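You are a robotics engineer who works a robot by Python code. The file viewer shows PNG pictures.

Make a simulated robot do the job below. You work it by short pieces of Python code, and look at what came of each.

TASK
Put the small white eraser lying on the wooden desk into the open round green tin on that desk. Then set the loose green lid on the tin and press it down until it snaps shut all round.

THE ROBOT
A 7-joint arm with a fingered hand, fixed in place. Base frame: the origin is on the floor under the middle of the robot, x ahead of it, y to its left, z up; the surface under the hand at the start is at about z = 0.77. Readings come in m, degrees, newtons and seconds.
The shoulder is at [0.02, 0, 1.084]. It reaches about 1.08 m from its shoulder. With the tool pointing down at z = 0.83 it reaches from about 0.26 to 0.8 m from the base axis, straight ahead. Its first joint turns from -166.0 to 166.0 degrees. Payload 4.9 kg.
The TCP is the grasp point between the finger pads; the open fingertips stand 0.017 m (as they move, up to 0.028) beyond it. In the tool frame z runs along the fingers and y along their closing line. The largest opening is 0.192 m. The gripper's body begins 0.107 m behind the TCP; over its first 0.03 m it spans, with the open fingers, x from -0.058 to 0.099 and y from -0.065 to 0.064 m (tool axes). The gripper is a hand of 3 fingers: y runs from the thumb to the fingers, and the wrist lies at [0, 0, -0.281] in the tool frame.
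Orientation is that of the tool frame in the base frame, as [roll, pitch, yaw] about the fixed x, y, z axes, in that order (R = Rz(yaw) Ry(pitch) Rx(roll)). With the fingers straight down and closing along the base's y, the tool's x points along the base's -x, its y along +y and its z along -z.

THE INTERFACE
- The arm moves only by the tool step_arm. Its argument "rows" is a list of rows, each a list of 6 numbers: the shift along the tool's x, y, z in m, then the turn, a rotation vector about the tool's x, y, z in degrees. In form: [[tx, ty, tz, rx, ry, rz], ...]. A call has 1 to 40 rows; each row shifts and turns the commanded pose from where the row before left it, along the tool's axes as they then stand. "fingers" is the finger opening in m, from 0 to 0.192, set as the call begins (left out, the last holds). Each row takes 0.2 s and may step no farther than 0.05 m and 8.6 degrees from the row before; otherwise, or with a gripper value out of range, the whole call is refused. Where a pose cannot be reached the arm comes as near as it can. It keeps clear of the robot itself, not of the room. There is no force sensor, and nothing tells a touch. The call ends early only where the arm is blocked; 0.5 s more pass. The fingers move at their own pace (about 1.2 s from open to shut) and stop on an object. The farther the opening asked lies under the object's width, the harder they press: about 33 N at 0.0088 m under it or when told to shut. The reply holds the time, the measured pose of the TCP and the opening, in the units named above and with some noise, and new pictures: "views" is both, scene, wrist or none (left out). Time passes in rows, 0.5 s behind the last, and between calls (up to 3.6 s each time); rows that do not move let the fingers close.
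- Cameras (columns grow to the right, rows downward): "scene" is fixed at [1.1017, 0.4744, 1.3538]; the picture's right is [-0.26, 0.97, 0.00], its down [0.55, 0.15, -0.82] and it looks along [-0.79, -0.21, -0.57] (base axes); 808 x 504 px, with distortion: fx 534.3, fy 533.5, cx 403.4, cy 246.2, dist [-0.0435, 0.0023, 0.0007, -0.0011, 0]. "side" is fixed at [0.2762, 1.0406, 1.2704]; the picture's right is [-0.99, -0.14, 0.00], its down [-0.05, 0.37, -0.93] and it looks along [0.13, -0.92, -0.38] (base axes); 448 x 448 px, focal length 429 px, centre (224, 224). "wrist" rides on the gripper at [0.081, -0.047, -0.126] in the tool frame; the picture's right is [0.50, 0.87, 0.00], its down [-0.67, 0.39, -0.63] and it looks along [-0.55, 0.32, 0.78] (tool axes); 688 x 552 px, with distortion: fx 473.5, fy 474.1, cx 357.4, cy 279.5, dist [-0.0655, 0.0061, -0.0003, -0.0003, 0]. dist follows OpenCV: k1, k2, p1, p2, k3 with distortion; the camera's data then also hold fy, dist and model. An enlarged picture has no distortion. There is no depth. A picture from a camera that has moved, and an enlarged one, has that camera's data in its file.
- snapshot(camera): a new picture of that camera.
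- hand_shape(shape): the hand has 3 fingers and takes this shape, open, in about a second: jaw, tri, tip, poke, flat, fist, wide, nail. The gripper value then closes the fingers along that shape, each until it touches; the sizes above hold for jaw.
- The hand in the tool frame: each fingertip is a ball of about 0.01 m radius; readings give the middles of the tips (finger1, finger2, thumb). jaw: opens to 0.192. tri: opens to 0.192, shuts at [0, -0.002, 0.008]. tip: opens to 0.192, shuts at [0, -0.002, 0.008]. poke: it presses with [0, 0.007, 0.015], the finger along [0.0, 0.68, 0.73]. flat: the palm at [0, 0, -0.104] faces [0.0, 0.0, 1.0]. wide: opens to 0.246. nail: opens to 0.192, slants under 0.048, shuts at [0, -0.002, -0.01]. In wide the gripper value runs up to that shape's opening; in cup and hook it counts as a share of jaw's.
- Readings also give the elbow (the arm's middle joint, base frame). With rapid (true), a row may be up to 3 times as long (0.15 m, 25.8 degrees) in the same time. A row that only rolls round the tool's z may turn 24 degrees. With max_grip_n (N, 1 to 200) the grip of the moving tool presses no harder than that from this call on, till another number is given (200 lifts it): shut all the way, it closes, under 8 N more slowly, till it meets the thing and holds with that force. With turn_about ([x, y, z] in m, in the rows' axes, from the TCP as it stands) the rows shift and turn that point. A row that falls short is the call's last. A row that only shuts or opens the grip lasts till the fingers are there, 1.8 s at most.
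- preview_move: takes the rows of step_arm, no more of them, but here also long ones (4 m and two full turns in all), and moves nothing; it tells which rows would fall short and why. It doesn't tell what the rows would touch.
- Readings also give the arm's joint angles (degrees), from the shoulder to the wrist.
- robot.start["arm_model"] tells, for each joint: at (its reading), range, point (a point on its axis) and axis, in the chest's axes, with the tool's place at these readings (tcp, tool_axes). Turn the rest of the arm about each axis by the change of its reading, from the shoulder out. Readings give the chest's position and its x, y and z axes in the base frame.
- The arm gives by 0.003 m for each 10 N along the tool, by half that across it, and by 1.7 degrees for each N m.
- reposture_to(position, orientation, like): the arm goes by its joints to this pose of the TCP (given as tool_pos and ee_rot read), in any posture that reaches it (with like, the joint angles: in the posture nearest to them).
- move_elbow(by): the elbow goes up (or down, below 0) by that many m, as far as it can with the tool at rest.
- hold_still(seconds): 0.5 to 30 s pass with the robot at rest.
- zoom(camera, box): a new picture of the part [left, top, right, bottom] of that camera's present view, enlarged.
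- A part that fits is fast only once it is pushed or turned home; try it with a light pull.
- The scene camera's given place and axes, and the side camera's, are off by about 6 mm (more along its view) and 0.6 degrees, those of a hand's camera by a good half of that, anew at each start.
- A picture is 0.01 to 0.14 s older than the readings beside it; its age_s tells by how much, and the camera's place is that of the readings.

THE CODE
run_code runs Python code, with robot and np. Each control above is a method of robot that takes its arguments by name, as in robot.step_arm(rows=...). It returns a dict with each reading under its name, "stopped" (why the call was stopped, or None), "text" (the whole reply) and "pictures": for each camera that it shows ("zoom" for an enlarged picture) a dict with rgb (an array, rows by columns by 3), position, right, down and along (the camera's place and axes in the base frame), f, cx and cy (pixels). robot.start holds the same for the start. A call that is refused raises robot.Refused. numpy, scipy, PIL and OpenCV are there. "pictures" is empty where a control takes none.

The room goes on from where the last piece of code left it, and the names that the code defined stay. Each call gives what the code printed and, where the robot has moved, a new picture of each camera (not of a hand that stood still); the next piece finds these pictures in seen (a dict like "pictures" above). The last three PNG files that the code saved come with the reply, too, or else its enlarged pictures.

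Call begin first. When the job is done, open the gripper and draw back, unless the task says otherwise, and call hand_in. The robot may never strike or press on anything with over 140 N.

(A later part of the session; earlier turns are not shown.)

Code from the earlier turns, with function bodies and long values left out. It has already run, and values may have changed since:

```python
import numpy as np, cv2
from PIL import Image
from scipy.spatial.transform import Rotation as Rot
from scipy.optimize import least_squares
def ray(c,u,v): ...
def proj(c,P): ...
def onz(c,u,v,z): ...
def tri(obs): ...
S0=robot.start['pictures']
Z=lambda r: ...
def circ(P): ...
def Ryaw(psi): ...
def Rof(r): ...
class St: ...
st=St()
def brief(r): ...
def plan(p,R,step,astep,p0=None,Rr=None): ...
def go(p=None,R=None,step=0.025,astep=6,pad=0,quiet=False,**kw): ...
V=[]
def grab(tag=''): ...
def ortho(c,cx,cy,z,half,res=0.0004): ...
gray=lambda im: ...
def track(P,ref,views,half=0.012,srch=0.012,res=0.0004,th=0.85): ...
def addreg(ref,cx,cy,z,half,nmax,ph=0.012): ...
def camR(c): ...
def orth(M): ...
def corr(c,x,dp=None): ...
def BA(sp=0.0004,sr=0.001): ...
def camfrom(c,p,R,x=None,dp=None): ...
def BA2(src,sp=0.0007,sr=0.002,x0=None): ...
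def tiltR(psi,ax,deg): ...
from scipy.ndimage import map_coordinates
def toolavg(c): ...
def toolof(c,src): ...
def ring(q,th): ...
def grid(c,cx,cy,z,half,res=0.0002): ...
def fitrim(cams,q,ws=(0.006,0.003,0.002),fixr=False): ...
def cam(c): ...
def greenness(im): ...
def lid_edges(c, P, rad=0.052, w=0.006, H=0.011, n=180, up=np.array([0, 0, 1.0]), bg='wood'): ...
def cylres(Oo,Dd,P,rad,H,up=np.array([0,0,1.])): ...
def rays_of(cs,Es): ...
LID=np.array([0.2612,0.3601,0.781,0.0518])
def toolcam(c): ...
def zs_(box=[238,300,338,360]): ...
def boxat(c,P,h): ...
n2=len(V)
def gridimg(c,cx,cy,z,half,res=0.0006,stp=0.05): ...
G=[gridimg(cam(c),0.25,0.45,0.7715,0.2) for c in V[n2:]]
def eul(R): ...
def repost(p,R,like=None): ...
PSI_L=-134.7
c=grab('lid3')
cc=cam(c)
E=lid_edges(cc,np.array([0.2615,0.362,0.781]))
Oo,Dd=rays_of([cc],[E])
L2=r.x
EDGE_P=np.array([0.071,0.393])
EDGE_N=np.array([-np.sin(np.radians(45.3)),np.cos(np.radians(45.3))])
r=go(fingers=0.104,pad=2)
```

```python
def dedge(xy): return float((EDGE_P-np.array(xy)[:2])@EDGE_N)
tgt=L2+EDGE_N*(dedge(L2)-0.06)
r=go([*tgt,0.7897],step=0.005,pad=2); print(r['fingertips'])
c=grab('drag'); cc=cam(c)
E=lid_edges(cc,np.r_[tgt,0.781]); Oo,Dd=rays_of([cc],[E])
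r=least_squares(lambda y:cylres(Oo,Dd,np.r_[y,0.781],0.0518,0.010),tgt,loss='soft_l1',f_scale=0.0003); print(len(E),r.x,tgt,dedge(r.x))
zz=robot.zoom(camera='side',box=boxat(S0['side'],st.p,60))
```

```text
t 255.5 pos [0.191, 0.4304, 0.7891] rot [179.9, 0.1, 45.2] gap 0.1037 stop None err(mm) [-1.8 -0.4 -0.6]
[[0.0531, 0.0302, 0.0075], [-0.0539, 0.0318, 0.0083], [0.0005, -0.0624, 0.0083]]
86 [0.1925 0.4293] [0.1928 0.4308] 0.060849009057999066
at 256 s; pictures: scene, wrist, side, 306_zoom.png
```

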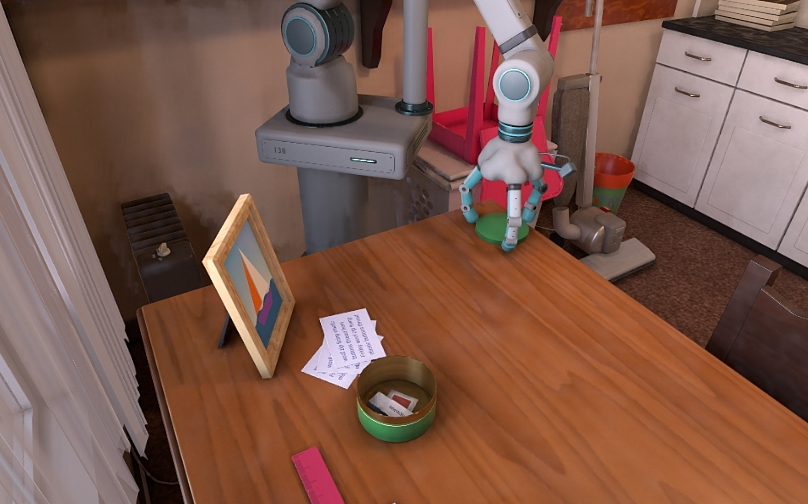

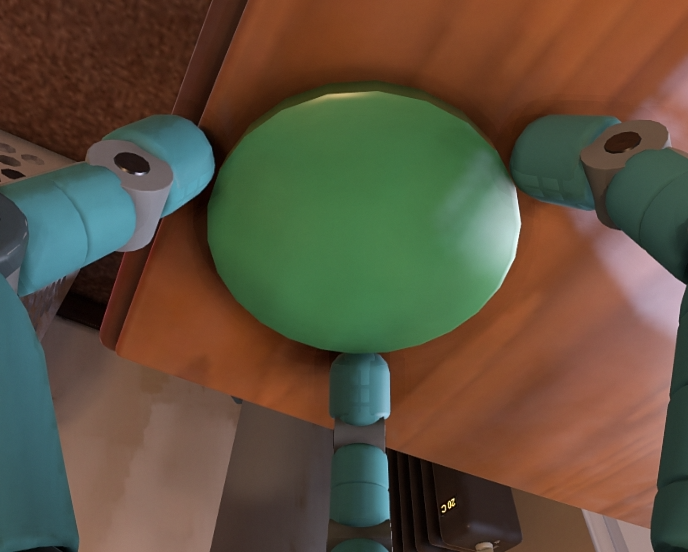

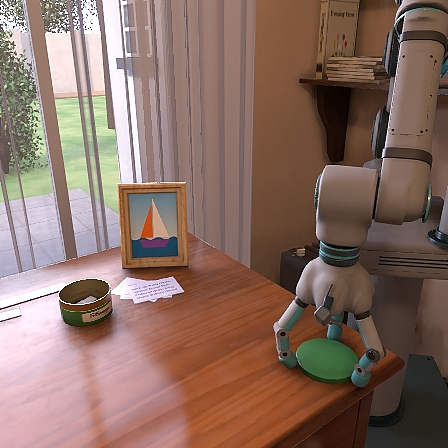

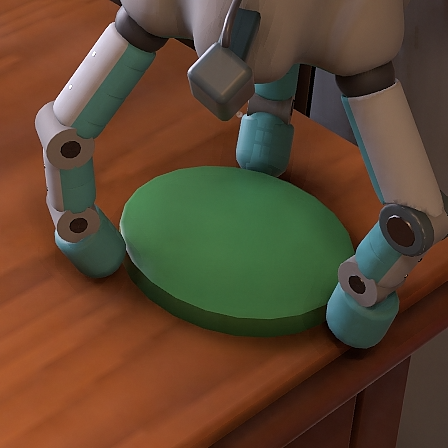

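```python
tgt=tgt+EDGE_N*(dedge(tgt)-0.035)
r=go([*tgt,0.7897],step=0.003,pad=1)
Rl=Ryaw(PSI_L)
PIV_T=np.array([0,0.031,0.008])
PIV=np.r_[tgt,0.7897]+Rl@PIV_T
def tiltpose(alpha,piv=None):
    # alpha>0: thumb low
    piv=PIV if piv is None else piv
    R=Rl@Rot.from_euler('x',-alpha,degrees=True).as_matrix()
    return piv-R@PIV_T,R
p,R=tiltpose(10); print('thumb',p+R@[0,-0.062,0.008],'f1',p+R@[0.054,0.031,0.008])
r=go(fingers=0.112,pad=1)
for a in (2.5,5,7.5,10):
    r=go(*tiltpose(a),astep=1.3,pad=1); print(a,r['fingertips'])
zz=robot.zoom(camera='side',box=boxat(S0['side'],st.p,60))
```

```text
t 258.3 pos [0.1737, 0.4498, 0.7889] rot [179.9, 0.1, 45.2] gap 0.1038 stop None err(mm) [-1.3  1.4 -0.8]
thumb [0.132  0.491  0.7656] f1 [0.235  0.4649 0.7817]
t 259.1 pos [0.1738, 0.4501, 0.7889] rot [-180.0, 0.1, 45.2] gap 0.1125 stop None err(mm) [-1.2  1.7 -0.8]
t 260.0 pos [0.1746, 0.4494, 0.7887] rot [177.3, -0.1, 45.3] gap 0.112 stop None err(mm) [-0.2  0.8  0.4]
2.5 [[0.0572, 0.0331, 0.0085], [-0.0568, 0.0331, 0.0084], [0.0005, -0.0653, 0.0085]]
t 260.6 pos [0.1728, 0.4498, 0.7871] rot [174.9, -0.1, 45.1] gap 0.1113 stop None err(mm) [-1.8  1.   0.1]
5 [[0.0572, 0.0331, 0.0085], [-0.0561, 0.033, 0.0081], [0.0005, -0.0653, 0.0085]]
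t 261.3 pos [0.1733, 0.4488, 0.785] rot [172.4, -0.1, 45.2] gap 0.1112 stop None err(mm) [-1.2 -0.1 -0.6]
7.5 [[0.0572, 0.0331, 0.0085], [-0.0563, 0.0327, 0.0071], [0.0005, -0.0653, 0.0085]]
t 262.0 pos [0.1728, 0.4498, 0.7841] rot [170.1, 0.1, 45.1] gap 0.1118 stop None err(mm) [-1.6  0.8 -0.1]
10 [[0.0573, 0.0329, 0.0072], [-0.0581, 0.0331, 0.0068], [0.0005, -0.0653, 0.0085]]
at 262 s; pictures: scene, wrist, side, 314_zoom.png
```

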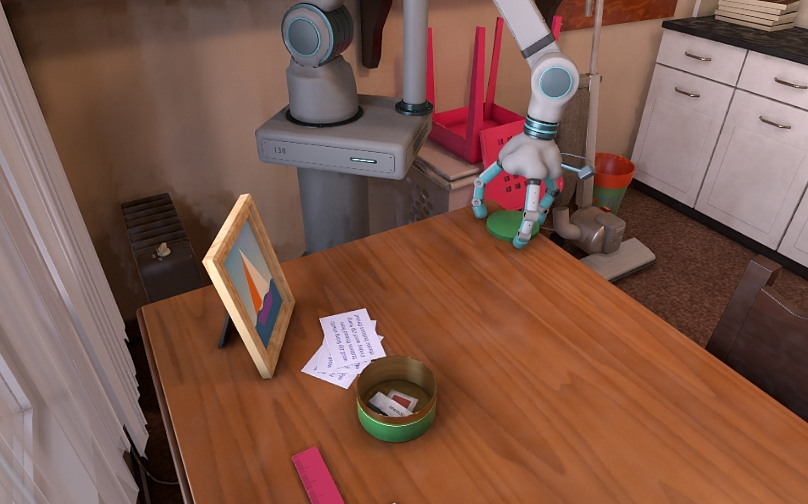

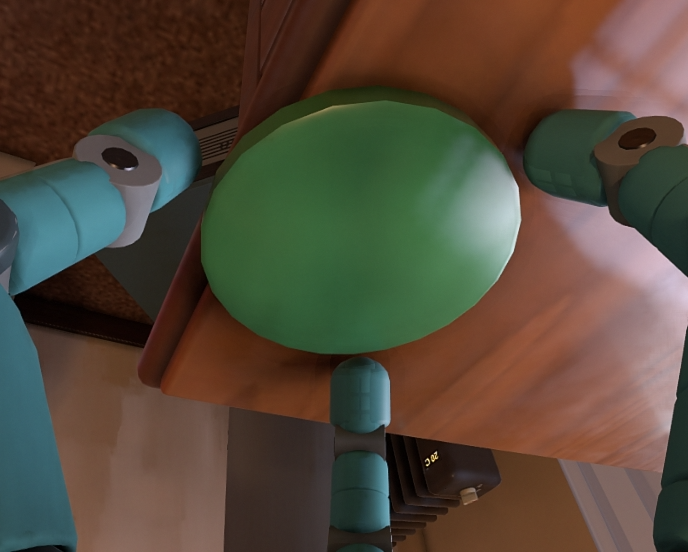

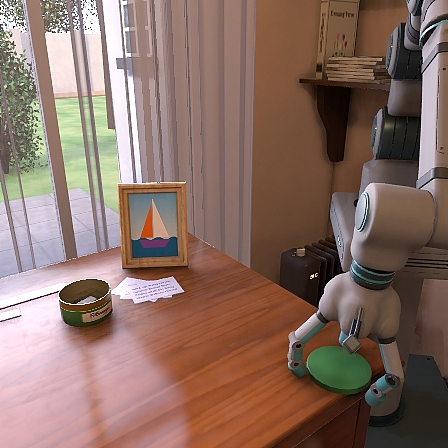

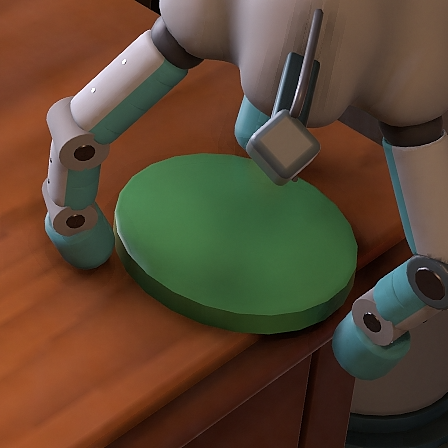

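```python
bxl=boxat(S0['side'],st.p+[0,0,-0.003],52)
r=go(fingers=0.094,max_grip_n=3,pad=5); print(r['fingertips'])
ims=[zs_(bxl)]
for a in (5,0):
    r=go(*tiltpose(a),astep=1.0,pad=1); print(a,r['fingertips']); ims.append(zs_(bxl))
Image.fromarray(np.hstack(ims)).save('lift.png')
```

```text
t 263.8 pos [0.1728, 0.4498, 0.7845] rot [170.1, -0.1, 45.1] gap 0.0996 stop None err(mm) [-1.6  0.8  0.3]
[[0.0538, 0.0304, 0.0087], [-0.0524, 0.0293, 0.0073], [0.0002, -0.0574, 0.0082]]
t 265.5 pos [0.1736, 0.4496, 0.7861] rot [174.9, -0.1, 45.2] gap 0.0997 stop None err(mm) [-1.   0.8 -0.9]
5 [[0.0535, 0.0305, 0.0066], [-0.0524, 0.0309, 0.0067], [0.0002, -0.0574, 0.0082]]
t 266.7 pos [0.1739, 0.4494, 0.7897] rot [-179.9, -0.1, 45.3] gap 0.0996 stop None err(mm) [-1.1  1.   0. ]
0 [[0.0535, 0.0305, 0.0066], [-0.0525, 0.0291, 0.0074], [0.0002, -0.0574, 0.0082]]
at 267 s; pictures: scene, wrist, side, lift.png
```

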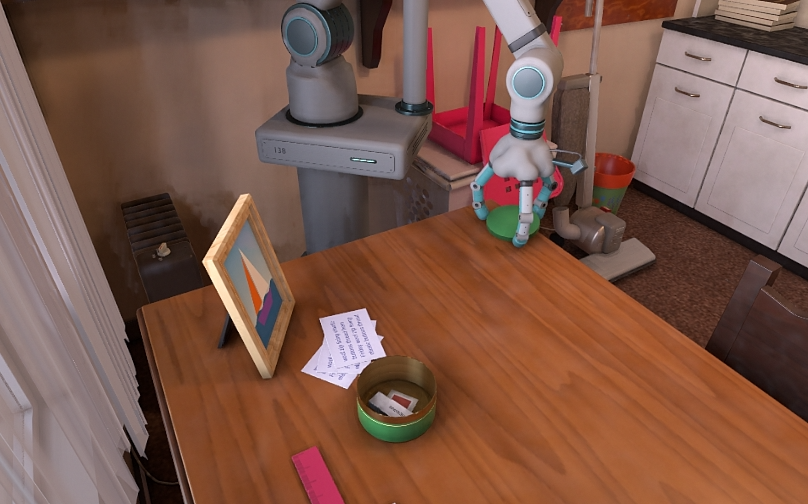

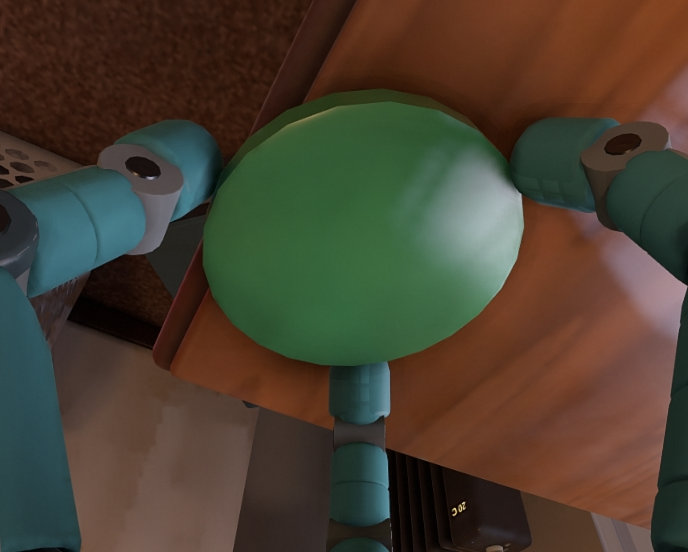

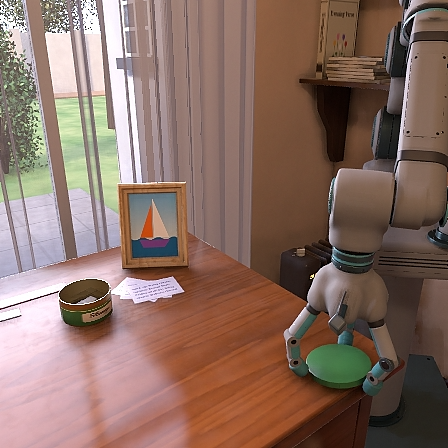

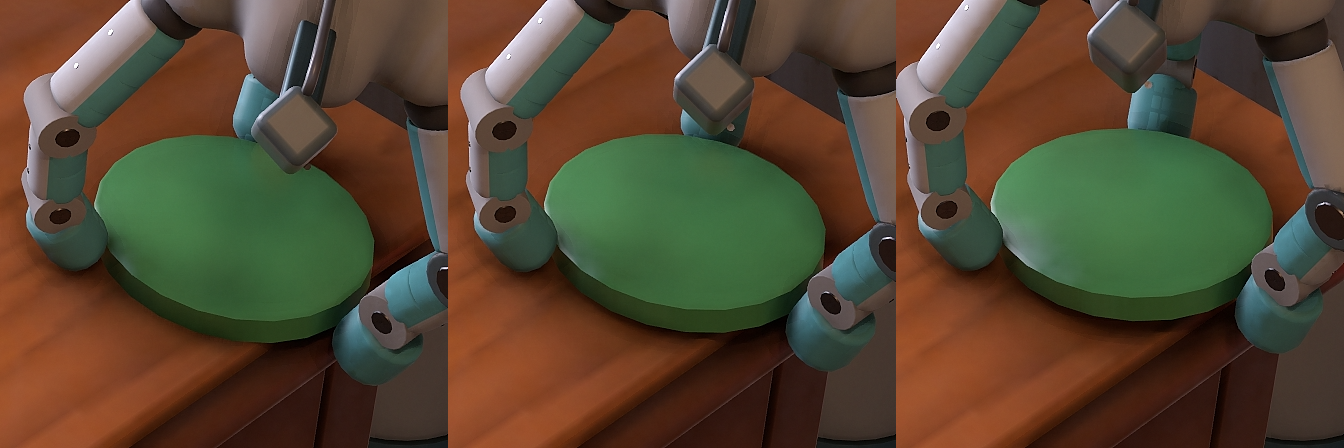

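```python
ims=[]
for a in (-3,-6):
    r=go(*tiltpose(a),astep=1.0,pad=1); print(a,r['fingertips']); ims.append(zs_(bxl))
r=go(max_grip_n=8,fingers=0.09,pad=3); print(r['fingertips']); ims.append(zs_(bxl))
Image.fromarray(np.hstack(ims)).save('lift.png')
```

```text
t 267.8 pos [0.1756, 0.4493, 0.7911] rot [-177.1, -0.1, 45.3] gap 0.0997 stop None err(mm) [ 0.3  1.3 -0.2]
-3 [[0.0535, 0.0305, 0.0066], [-0.0523, 0.0304, 0.0066], [0.0007, -0.0587, 0.0075]]
t 268.6 pos [0.1748, 0.4486, 0.7937] rot [-174.4, -0.3, 45.2] gap 0.0998 stop None err(mm) [-0.9  0.9  0.8]
-6 [[0.0535, 0.0305, 0.0066], [-0.0523, 0.0304, 0.0066], [0.0007, -0.0587, 0.0075]]
t 269.6 pos [0.1749, 0.4485, 0.7938] rot [-174.4, -0.3, 45.1] gap 0.0986 stop None err(mm) [-0.8  0.8  0.9]
[[0.0521, 0.0297, 0.0071], [-0.051, 0.0285, 0.0065], [-0.0002, -0.058, 0.0083]]
at 270 s; pictures: scene, wrist, side, lift.png
```

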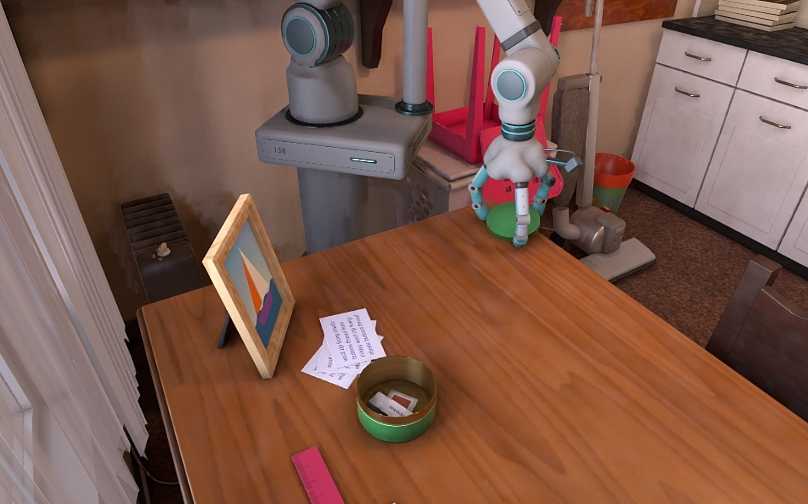

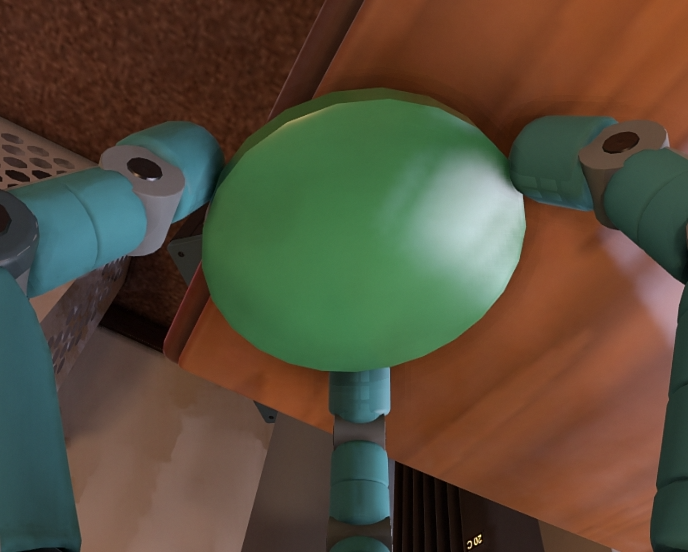

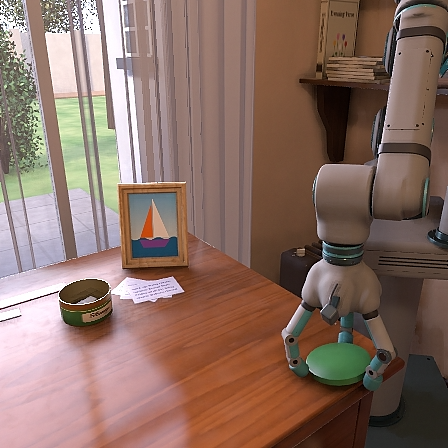

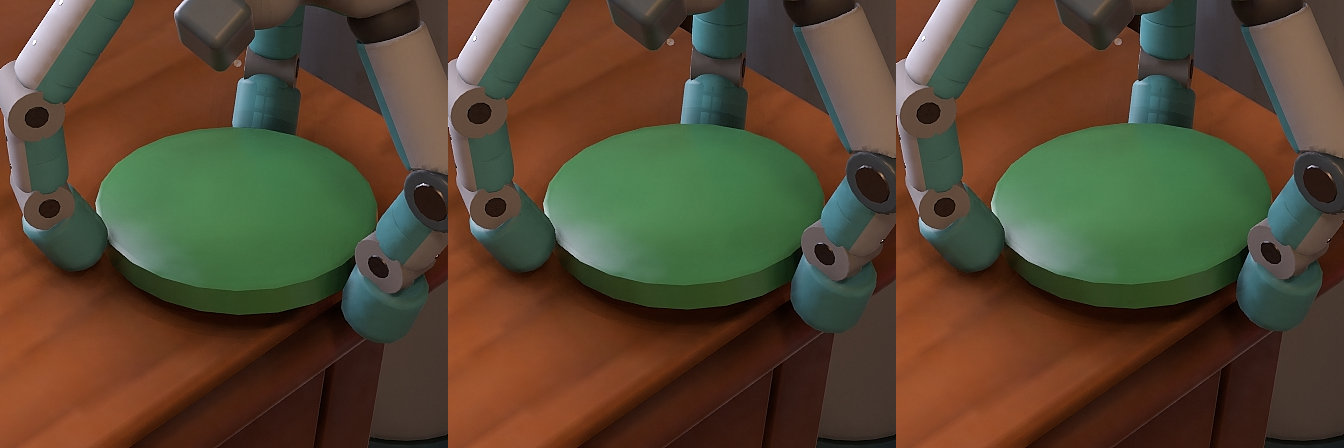

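```python
p=st.p-0.06*np.r_[EDGE_N,0]+[0,0,0.0005]
r=go(p,step=0.004); print(r['fingertips'])
zwa=Z(robot.zoom(camera='wrist',box=[150,55,570,395]))
r=go(p+[0,0,0.007],step=0.0015,pad=2); print(r['fingertips'])
zwb=Z(robot.zoom(camera='wrist',box=[150,55,570,395]))
zz=robot.zoom(camera='side',box=boxat(S0['side'],st.p,52))
```

```text
t 273.1 pos [0.2163, 0.4064, 0.794] rot [-174.1, 0.0, 45.3] gap 0.0985 stop None err(mm) [-2.1  1.   0.6]
[[0.0527, 0.0299, 0.0066], [-0.0522, 0.0291, 0.0078], [-0.0002, -0.058, 0.0083]]
t 274.6 pos [0.2181, 0.4073, 0.7994] rot [-174.4, -0.1, 45.2] gap 0.095 stop None err(mm) [-0.3  1.9 -1. ]
[[0.0484, 0.0273, 0.0071], [-0.0511, 0.0287, 0.0076], [-0.0005, -0.0562, 0.0082]]
at 275 s; pictures: scene, wrist, side, 331_zoom.png, 333_zoom.png, 334_zoom.png
```

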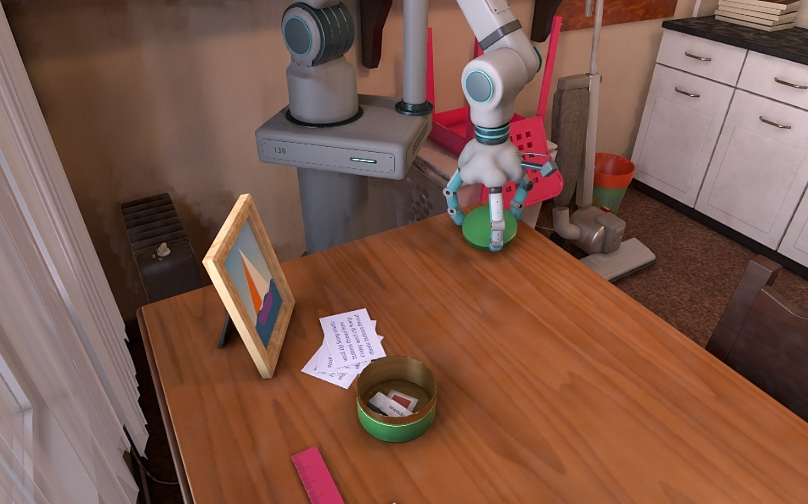

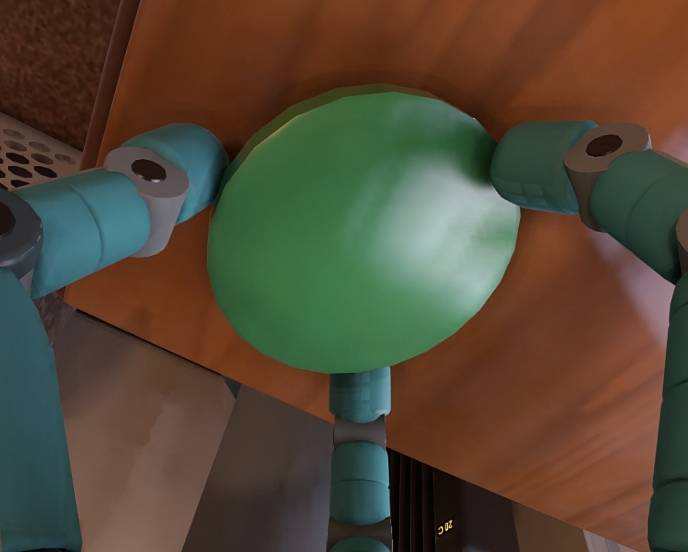

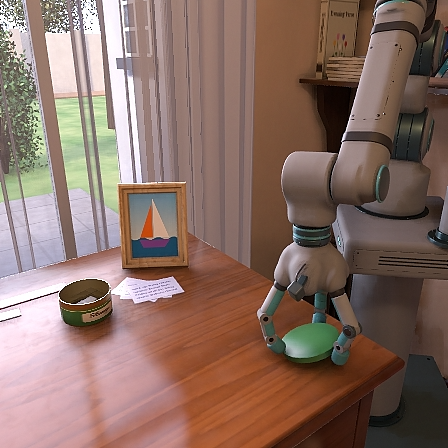

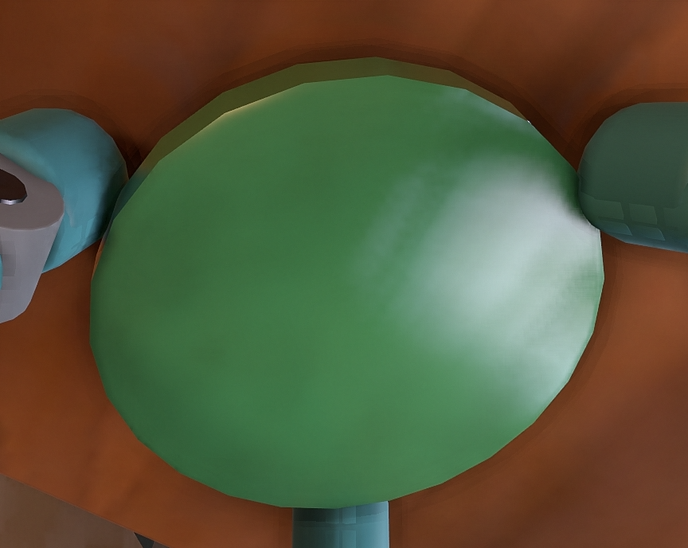

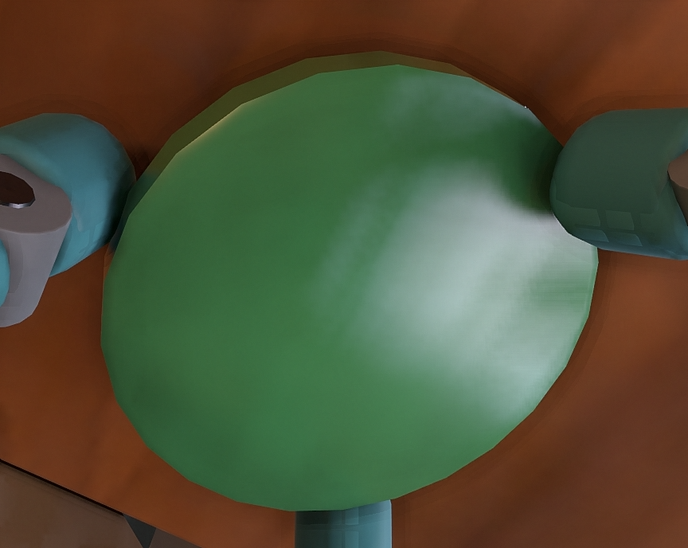

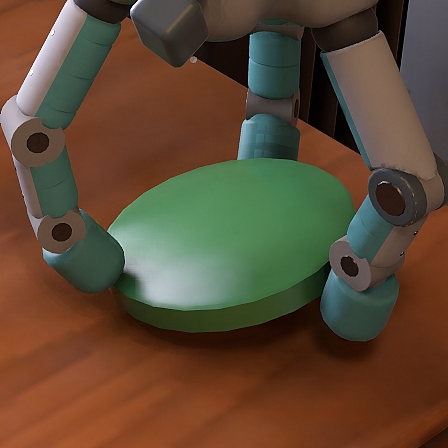

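```python
def nrm(a,b): 
    n=np.array([a,b,1.]); return n/np.linalg.norm(n)
def fit_top(zc,pts,x0=(0,0,0,0,0),rad=0.0519):
    tc=toolcam(zc); rr=[ray(tc,u,v) for u,v in pts]; Oo=np.array([a for a,b in rr]); Dd=np.array([b for a,b in rr])
    def f(y):
        n=nrm(y[3],y[4]); t=((y[:3]-Oo)@n)/(Dd@n); return np.linalg.norm(Oo+Dd*t[:,None]-y[:3],axis=1)-rad
    r=least_squares(f,x0,loss='soft_l1',f_scale=0.0002,x_scale=[1e-3]*3+[0.02]*2); return r.x,np.median(np.abs(r.fun))
def report(y,R=None,p=None):
    n=nrm(y[3],y[4]); print(' centre',np.round(y[:3]*1000,1),'tilt deg',np.round(np.degrees(np.arctan(y[3:5])),1),
      'top edge z at f1,f2,thumb',[round(1000*(y[2]-(y[3]*(0.052*np.cos(a)-y[0])+y[4]*(0.052*np.sin(a)-y[1]))),1) for a in np.radians([30,150,270])])
    if R is not None:
        nw=R@n; cw=p+R@y[:3]; s=np.hypot(nw[0],nw[1]); print('  world centre',cw,'tilt',np.degrees(np.arcsin(s)).round(1),'lowest z',(cw[2]+0.0097*nw[2]-0.052*s).round(4))
pa=[(386,75),(468,90),(528,121),(579,175),(604,279),(594,333),(569,382),(534,423),(492,457),(442,484),(388,501),(228,496),(180,473),(140,440),(108,396),(90,343),(92,289),(109,230),(157,166),(224,113),(303,83)]
pb=[(397,65),(471,77),(526,108),(563,146),(599,263),(591,316),(569,367),(536,409),(495,446),(446,477),(391,499),(235,501),(188,479),(147,445),(117,402),(101,342),(103,281),(125,221),(176,155),(241,104),(318,73)]
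for zc,pp,dz in ((zwa,pa,-0.007),(zwb,pb,0)):
    y,e=fit_top(zc,pp,(0,0,0,0,-0.1)); print(e); report(y,st.R,st.p+[0,0,dz])
```

```text
9.623440737235173e-05
 centre [ 1.3  2.3 -0.6] tilt deg [-5.4 -7.2] top edge z at f1,f2,thumb [np.float64(6.5), np.float64(-2.0), np.float64(-7.6)]
  world centre [0.221  0.4047 0.7938] tilt 14.2 lowest z 0.7716
0.0001288953775643309
 centre [2.3 3.6 1.5] tilt deg [ -9.8 -10.3] top edge z at f1,f2,thumb [np.float64(13.0), np.float64(-2.5), np.float64(-8.9)]
  world centre [0.2225 0.4047 0.7985] tilt 18.8 lowest z 0.7725
at 275 s; pictures: none, as the robot has not moved
```

```python
r=go(st.p-[0,0,0.0072],step=0.0015,max_grip_n=4,pad=2); print(r['fingertips'])
def top_edges(zc,y,w=0.002):
    # edge points of the lid's top face by the strongest colour step across its predicted outline
    tc=toolcam(zc); im=cv2.GaussianBlur(zc['rgb'],(0,0),1.0).astype(np.float32); H,W=im.shape[:2]
    n=nrm(y[3],y[4]); e1=np.cross([0,1,0],n); e1/=np.linalg.norm(e1); e2=np.cross(n,e1); out=[]
    dr=np.linspace(-w,w,41)
    for a in np.radians(np.arange(0,360,4)):
        uv=proj(tc,y[:3]+np.outer(0.0517+dr,np.cos(a)*e1+np.sin(a)*e2))
        if (uv<2).any() or (uv[:,0]>W-3).any() or (uv[:,1]>H-3).any(): continue
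        v=np.stack([map_coordinates(im[...,k],uv.T[::-1],order=1) for k in range(3)],1)
        g=np.linalg.norm(v[2:]-v[:-2],axis=1); k=g.argmax()
        if 1<k<37 and g[k]>4: out.append(uv[k+1])
    return out
def lidpose(y0,box=[150,45,570,395],save=None):
    zc=Z(robot.zoom(camera='wrist',box=box)); y=np.array(y0,float)
    for w in (0.0035,0.002,0.0012):
        pts=top_edges(zc,y,w); y,e=fit_top(zc,pts,y,rad=0.0517)
    if save:
        I=zc['rgb'].copy(); n=nrm(y[3],y[4]); e1=np.cross([0,1,0],n); e1/=np.linalg.norm(e1); e2=np.cross(n,e1); a=np.radians(np.arange(0,360,5))
        for dz,col in ((0,(255,0,0)),(0.01,(255,255,0))):
            for u,v in proj(toolcam(zc),y[:3]+dz*n+0.0517*(np.outer(np.cos(a),e1)+np.outer(np.sin(a),e2))): cv2.circle(I,(int(round(u)),int(round(v))),1,col,-1)
        Image.fromarray(I).save(save)
    print('n',len(pts),'res mm',round(e*1000,2)); report(y,st.R,st.p); return y
ya=np.array([0.0013,0.0023,-0.0006,np.tan(np.radians(-5.4)),np.tan(np.radians(-7.2))])
yl=lidpose(ya,save='lp.png')
```

```text
t 276.5 pos [0.22, 0.4082, 0.7973] rot [-174.5, -1.1, 45.2] gap 0.0852 stop None err(mm) [1.6 2.8 4.1]
[[0.0475, 0.0269, 0.0064], [-0.0453, 0.0256, 0.0077], [-0.0001, -0.0496, 0.0075]]
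n 44 res mm 0.24
 centre [ 2.8  5.5 -2.3] tilt deg [-18.8  -7.3] top edge z at f1,f2,thumb [np.float64(14.7), np.float64(-15.9), np.float64(-10.7)]
  world centre [0.2244 0.4034 0.7949] tilt 22.8 lowest z 0.7659
at 276 s; pictures: scene, wrist, side, lp.png
```

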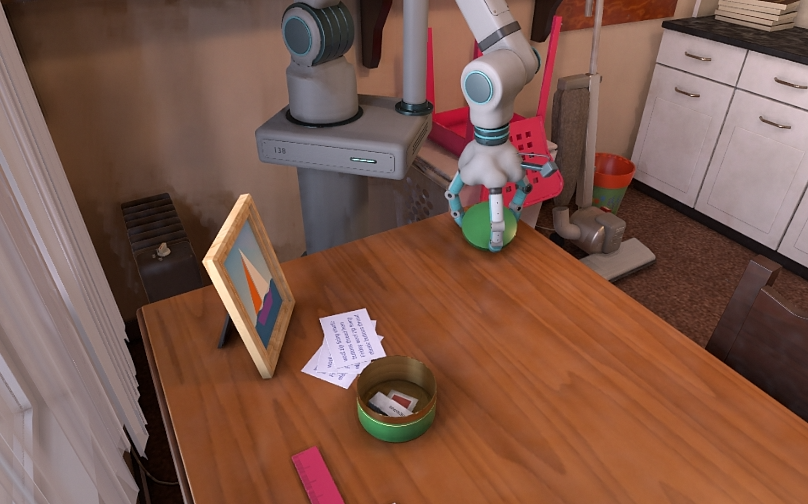

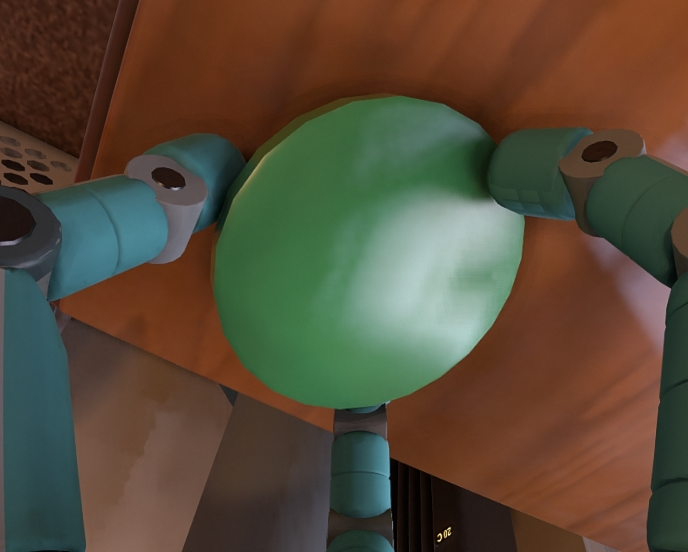

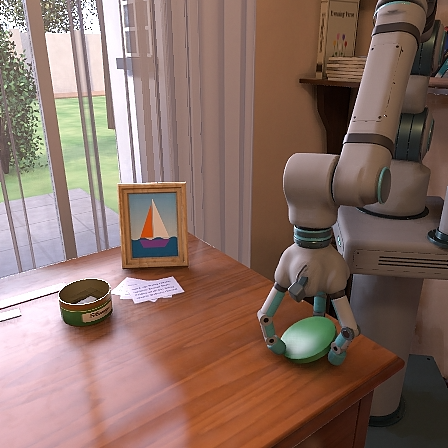

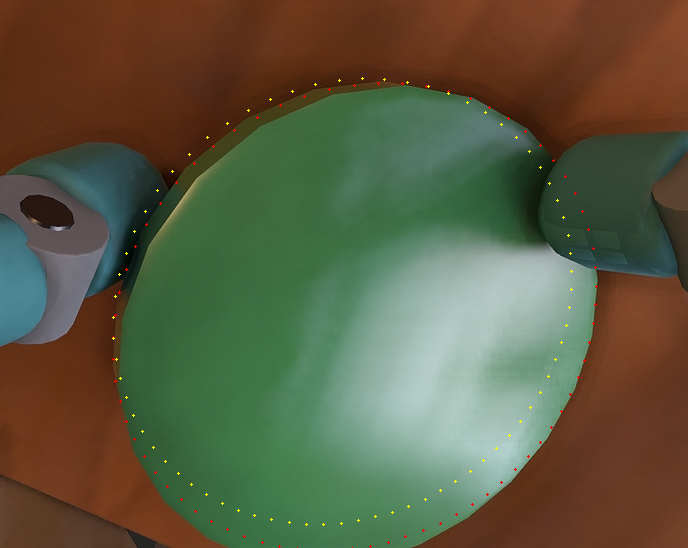

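```python
r=go(st.p+[0,0,0.004],step=0.002,pad=1); print(r['fingertips'])
bx2=boxat(S0['side'],st.p,52); ims=[]
r=go(fingers=0.095,max_grip_n=8,pad=2); print(r['fingertips']); ims.append(zs_(bx2))
r=go(fingers=0.099,pad=2); print(r['fingertips']); ims.append(zs_(bx2))
r=go([st.p[0],st.p[1],0.7925],Rl,astep=1.2,pad=1); print(r['fingertips']); ims.append(zs_(bx2))
r=go(fingers=0.103,pad=2); print(r['fingertips']); ims.append(zs_(bx2))
r=go(fingers=0.107,pad=2); print(r['fingertips']); ims.append(zs_(bx2))
r=go(fingers=0.116,pad=2); print(r['fingertips']); ims.append(zs_(bx2))
Image.fromarray(np.vstack([np.hstack(ims[:3]),np.hstack(ims[3:])])).save('lift.png')
```

```text
t 277.2 pos [0.2182, 0.4091, 0.799] rot [-174.3, -0.7, 45.2] gap 0.0847 stop None err(mm) [-0.2  3.7  1.8]
[[0.0475, 0.0269, 0.0064], [-0.0453, 0.0256, 0.0077], [-0.0001, -0.0496, 0.0075]]
t 278.7 pos [0.2171, 0.4062, 0.7964] rot [-174.0, 0.0, 45.3] gap 0.097 stop None err(mm) [-1.3  0.8 -0.8]
[[0.053, 0.0305, 0.0079], [-0.0493, 0.0294, 0.007], [-0.0002, -0.0574, 0.0068]]
t 279.6 pos [0.2171, 0.4061, 0.7963] rot [-174.0, 0.1, 45.3] gap 0.0994 stop None err(mm) [-1.3  0.7 -0.9]
[[0.0517, 0.0301, 0.0072], [-0.0504, 0.0302, 0.0066], [0.0001, -0.0591, 0.0079]]
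t 280.9 pos [0.2178, 0.4066, 0.791] rot [-179.9, -0.3, 45.2] gap 0.0996 stop None err(mm) [-0.6  1.2 -1.5]
[[0.0514, 0.0299, 0.0071], [-0.0518, 0.0303, 0.0071], [0.0001, -0.0591, 0.0079]]
t 281.7 pos [0.2178, 0.4064, 0.7909] rot [-179.9, -0.3, 45.2] gap 0.1028 stop None err(mm) [-0.6  1.  -1.6]
[[0.0529, 0.0303, 0.0078], [-0.0518, 0.0303, 0.0071], [-0.0008, -0.0608, 0.008]]
t 282.7 pos [0.2178, 0.4065, 0.7909] rot [-179.9, -0.3, 45.2] gap 0.1061 stop None err(mm) [-0.6  1.1 -1.6]
[[0.0549, 0.0314, 0.0078], [-0.0541, 0.031, 0.0077], [0.0002, -0.0633, 0.0082]]
t 283.7 pos [0.2178, 0.4065, 0.7909] rot [-179.9, -0.3, 45.2] gap 0.1151 stop None err(mm) [-0.6  1.1 -1.6]
[[0.0579, 0.0343, 0.0069], [-0.0579, 0.0338, 0.0063], [0.0, -0.0679, 0.0082]]
at 284 s; pictures: scene, wrist, side, lift.png
```

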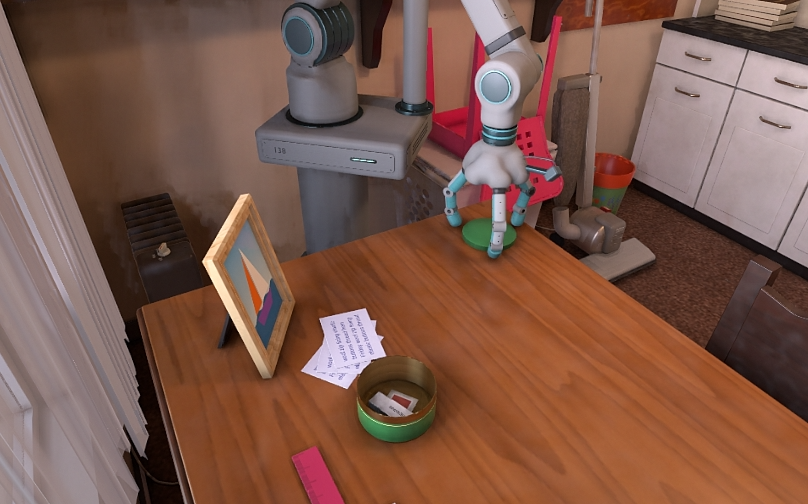

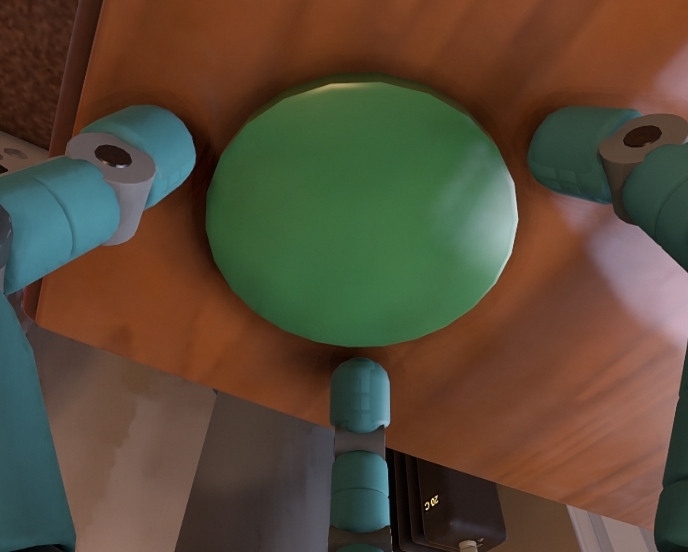

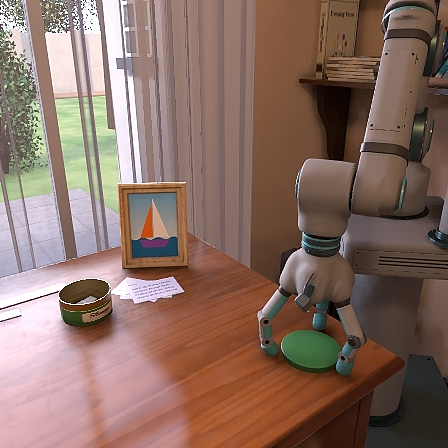

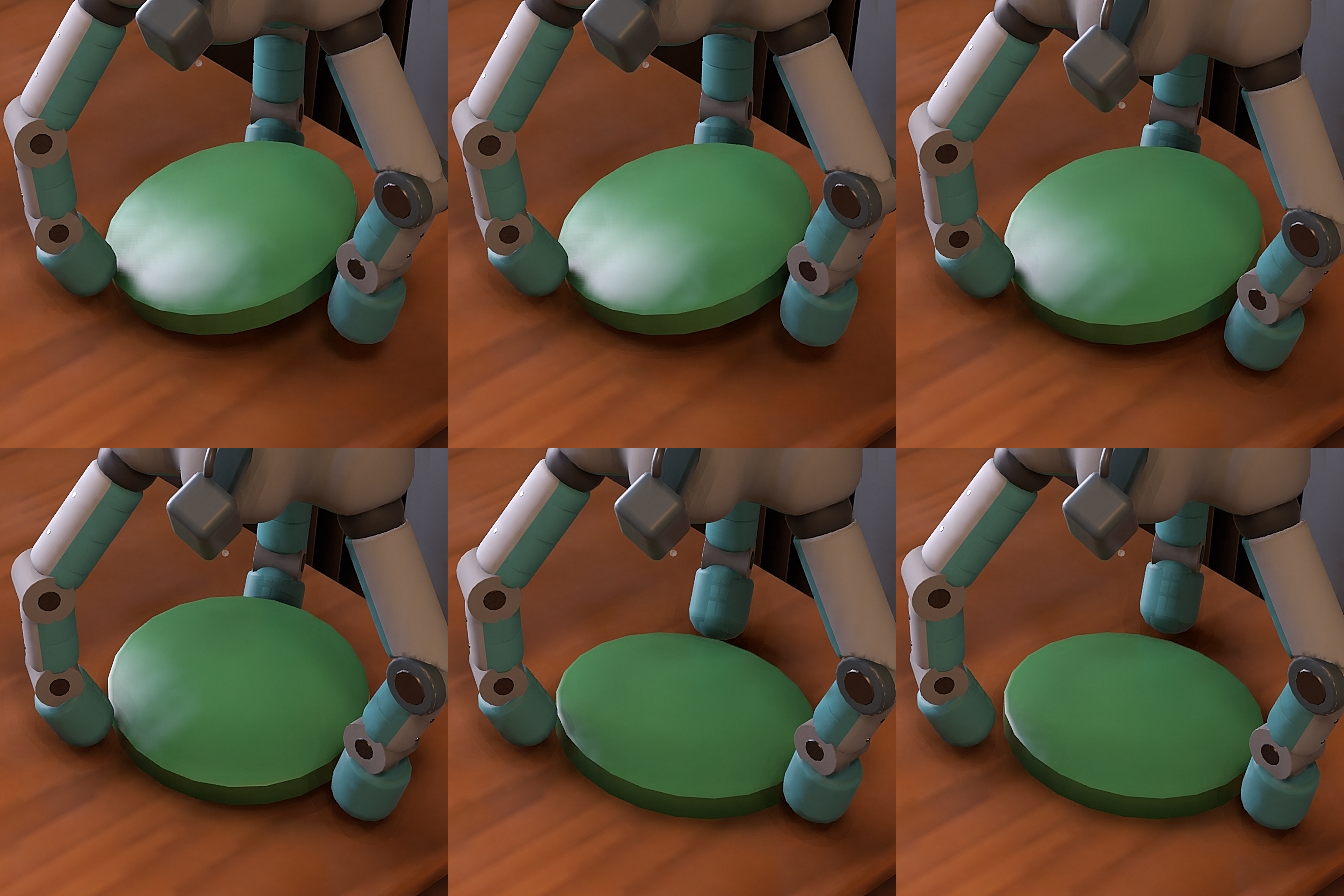

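```python
from scipy.ndimage import distance_transform_edt
def circ_pts(y,a,dz=0,rad=0.0517):
    n=nrm(y[3],y[4]); e1=np.cross([0,1,0],n); e1/=np.linalg.norm(e1); e2=np.cross(n,e1)
    return y[:3]+dz*n+rad*(np.outer(np.cos(a),e1)+np.outer(np.sin(a),e2))
def lidpose(y0=None,box=[130,30,590,430],save=None,zc=None,multi=True):
    zc=zc or Z(robot.zoom(camera='wrist',box=box)); tc=toolcam(zc)
    im=cv2.GaussianBlur(zc['rgb'],(0,0),1.2).astype(np.float32); im=np.log(im+12)*60
    gx=np.stack([cv2.Sobel(im[...,k],cv2.CV_32F,1,0) for k in range(3)],2); gy=np.stack([cv2.Sobel(im[...,k],cv2.CV_32F,0,1) for k in range(3)],2)
    ed=cv2.Canny(np.ascontiguousarray((gx*8).astype(np.int16)),np.ascontiguousarray((gy*8).astype(np.int16)),50,100,L2gradient=True)
    DT=distance_transform_edt(ed==0); a=np.radians(np.arange(0,360,3)); ab=np.radians(np.arange(-65,6,3))
    def f(y):
        uv=proj(tc,np.vstack([circ_pts(y,a),circ_pts(y,ab,0.0098)])); return map_coordinates(DT,uv.T[::-1],order=1,mode='nearest')
    starts=[] if y0 is None else [np.array(y0)]
    if multi: starts+=[np.array([0,0,z,tx,ty]) for z in (-0.004,0.002,0.008) for tx in (-0.15,0,0.15) for ty in (-0.25,-0.12,0,0.1)]
    best=None
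    for s in starts:
        for fs in (6,1.5): r=least_squares(f,s,loss='cauchy',f_scale=fs,x_scale=[1e-3]*3+[0.02]*2,diff_step=None,max_nfev=40); s=r.x
        if best is None or r.cost<best.cost: best=r
    y=best.x
    if save:
        I=zc['rgb'].copy()
        for dz,col in ((0,(255,0,0)),(0.0098,(255,255,0))):
            for u,v in proj(tc,circ_pts(y,a[::2],dz)): cv2.circle(I,(int(round(u)),int(round(v))),1,col,-1)
        Image.fromarray(I).save(save)
    print('fit median px',np.median(best.fun).round(2),'inliers',(best.fun<1.5).mean().round(2)); report(y,st.R,st.p); return y
yl=lidpose()
Lw=st.p+st.R@yl[:3]; print(Lw,dedge(Lw))
go([Lw[0],Lw[1],0.7900],Rl,step=0.003)
r=go(fingers=0.104,pad=2)
tgt=Lw[:2]+EDGE_N*(dedge(Lw)-0.032)
r=go([*tgt,0.7900],step=0.004,pad=1)
PIV=np.r_[tgt,0.7898]+Rl@PIV_T
r=go(fingers=0.114,pad=1)
r=go(*tiltpose(11.5),astep=1.5,pad=2); print(r['fingertips'])
r=go(fingers=0.1035,pad=3); print(r['fingertips'])
yl=lidpose(save='lp.png')
bxl=boxat(S0['side'],st.p+[0,0,-0.003],52)
Image.fromarray(zs_(bxl)).save('s.png')
```

```text
fit median px 0.38 inliers 0.99
 centre [ 1.4 -0.4  9.8] tilt deg [-0.1  0.1] top edge z at f1,f2,thumb [np.float64(9.8), np.float64(9.6), np.float64(9.9)]
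  world centre [0.219  0.4067 0.7827] tilt 0.2 lowest z 0.7729
[0.219  0.4067 0.7827] 0.09557249316889076
t 284.4 pos [0.2185, 0.407, 0.7893] rot [-179.9, -0.2, 45.2] gap 0.1151 stop None err(mm) [-0.5  0.3 -0.7]
t 285.3 pos [0.2185, 0.407, 0.7891] rot [-179.8, -0.3, 45.2] gap 0.1044 stop None err(mm) [-0.5  0.3 -0.9]
t 289.0 pos [0.1735, 0.4528, 0.7897] rot [-180.0, 0.0, 45.4] gap 0.1044 stop None err(mm) [-0.3  1.4 -0.3]
t 289.8 pos [0.1735, 0.4529, 0.7896] rot [-180.0, -0.1, 45.4] gap 0.1132 stop None err(mm) [-0.3  1.5 -0.4]
t 291.9 pos [0.1712, 0.4525, 0.7834] rot [168.6, -0.2, 45.2] gap 0.1131 stop None err(mm) [-2.   0.4 -0.1]
[[0.0567, 0.0331, 0.007], [-0.0575, 0.0334, 0.0072], [-0.0001, -0.0674, 0.0078]]
t 293.3 pos [0.1712, 0.4525, 0.7837] rot [168.6, -0.1, 45.1] gap 0.1037 stop None err(mm) [-2.   0.4  0.2]
[[0.0544, 0.0305, 0.0084], [-0.0543, 0.0312, 0.0082], [-0.0004, -0.062, 0.008]]
fit median px 0.38 inliers 0.97
 centre [0.  0.6 2.6] tilt deg [ -0.2 -11.6] top edge z at f1,f2,thumb [np.float64(8.0), np.float64(7.7), np.float64(-8.2)]
  world centre [0.1739 0.4514 0.781 ] tilt 0.2 lowest z 0.7711
at 293 s; pictures: scene, wrist, side, lp.png, s.png
```

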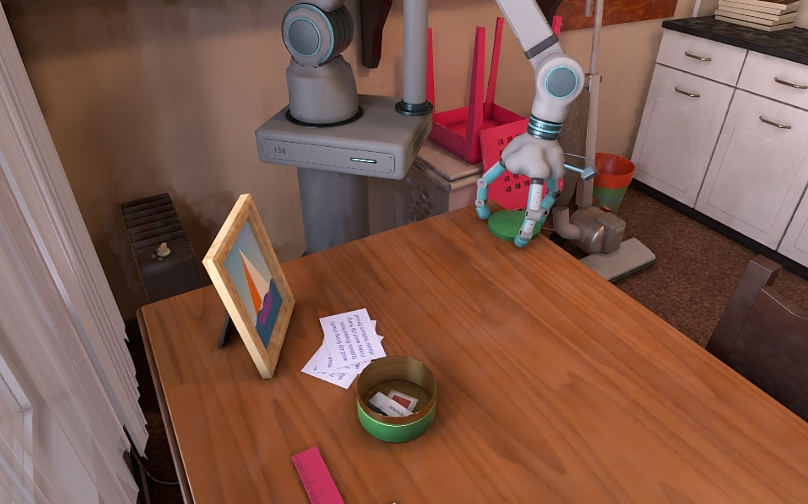

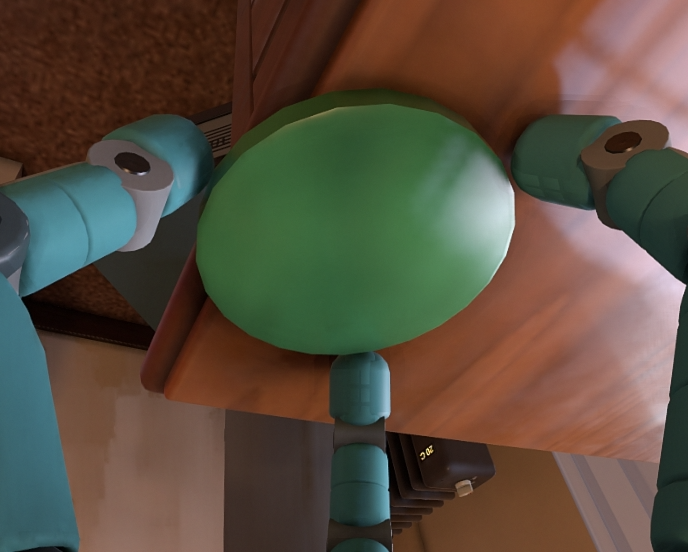

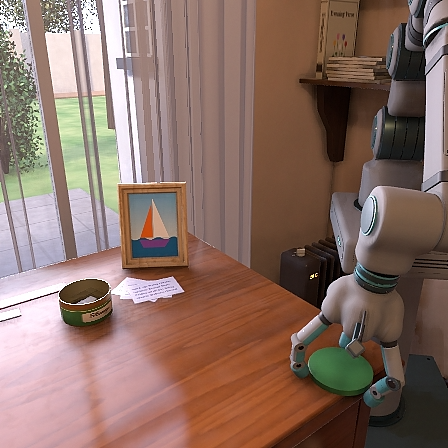

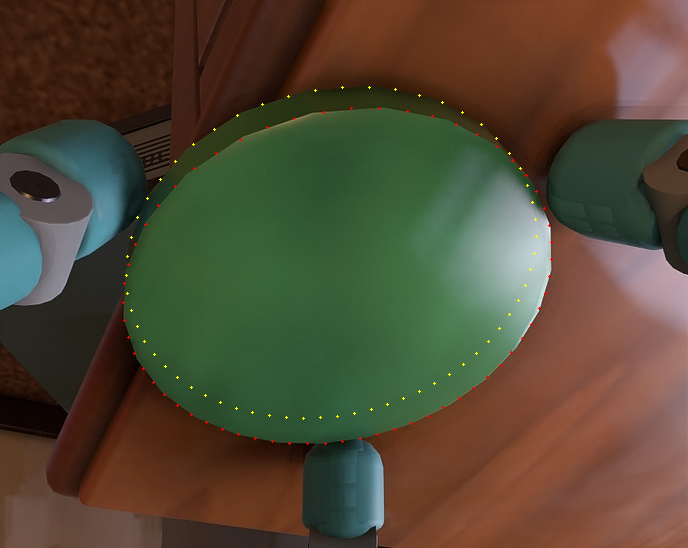

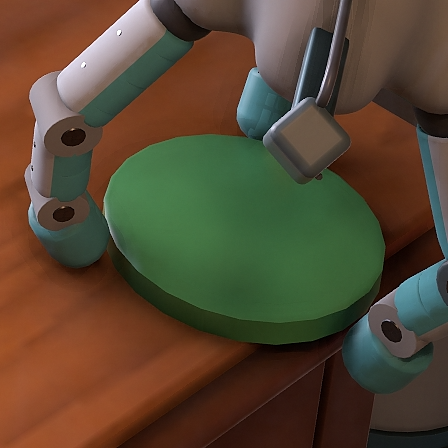

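```python
N3=np.r_[EDGE_N,0]
r=go(*tiltpose(14.5),astep=1.0,pad=1)
PIV2=PIV-0.004*N3
r=go(*tiltpose(14.5,PIV2),step=0.001,pad=1); print(r['fingertips']); yl=lidpose(yl)
ims=[zs_(bxl)]
for a in (9,4):
    PIV2=PIV2-0.003*N3
    r=go(*tiltpose(a,PIV2),astep=0.9,pad=1); print(a,r['fingertips']); yl=lidpose(yl); ims.append(zs_(bxl))
Image.fromarray(np.hstack(ims)).save('lift.png')
```

```text
t 294.6 pos [0.1709, 0.454, 0.7817] rot [165.3, 0.0, 45.2] gap 0.1028 stop None err(mm) [-2.2  1.8 -0.1]
t 295.7 pos [0.175, 0.451, 0.7816] rot [165.4, 0.1, 45.2] gap 0.1027 stop None err(mm) [-1.   1.7 -0.2]
[[0.0531, 0.0306, 0.0079], [-0.0529, 0.0299, 0.0078], [0.0, -0.0617, 0.009]]
fit median px 0.36 inliers 0.98
 centre [-0.6 -0.4  0.7] tilt deg [  0.1 -14.7] top edge z at f1,f2,thumb [np.float64(7.5), np.float64(7.7), np.float64(-12.8)]
  world centre [0.1754 0.4491 0.781 ] tilt 0.2 lowest z 0.7711
t 297.8 pos [0.1771, 0.4489, 0.7851] rot [170.8, 0.0, 45.5] gap 0.1032 stop None err(mm) [-1.1  1.8  0.2]
9 [[0.0548, 0.0312, 0.0076], [-0.0529, 0.0299, 0.0078], [0.0, -0.0617, 0.009]]
fit median px 0.39 inliers 0.98
 centre [0.2 0.8 3.3] tilt deg [-0.1 -9.9] top edge z at f1,f2,thumb [np.float64(7.7), np.float64(7.6), np.float64(-5.9)]
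  world centre [0.1793 0.4463 0.7818] tilt 0.9 lowest z 0.7713
t 299.4 pos [0.1797, 0.4462, 0.788] rot [175.9, -0.1, 45.2] gap 0.1036 stop None err(mm) [-0.9  1.5  0.4]
4 [[0.0533, 0.0312, 0.0076], [-0.0542, 0.0309, 0.0087], [0.0, -0.0617, 0.009]]
fit median px 0.41 inliers 0.99
 centre [-1.3  1.   6. ] tilt deg [ 0.1 -4.2] top edge z at f1,f2,thumb [np.float64(7.8), np.float64(7.9), np.float64(2.1)]
  world centre [0.1807 0.4428 0.7817] tilt 0.2 lowest z 0.7718
at 299 s; pictures: scene, wrist, side, lift.png
```

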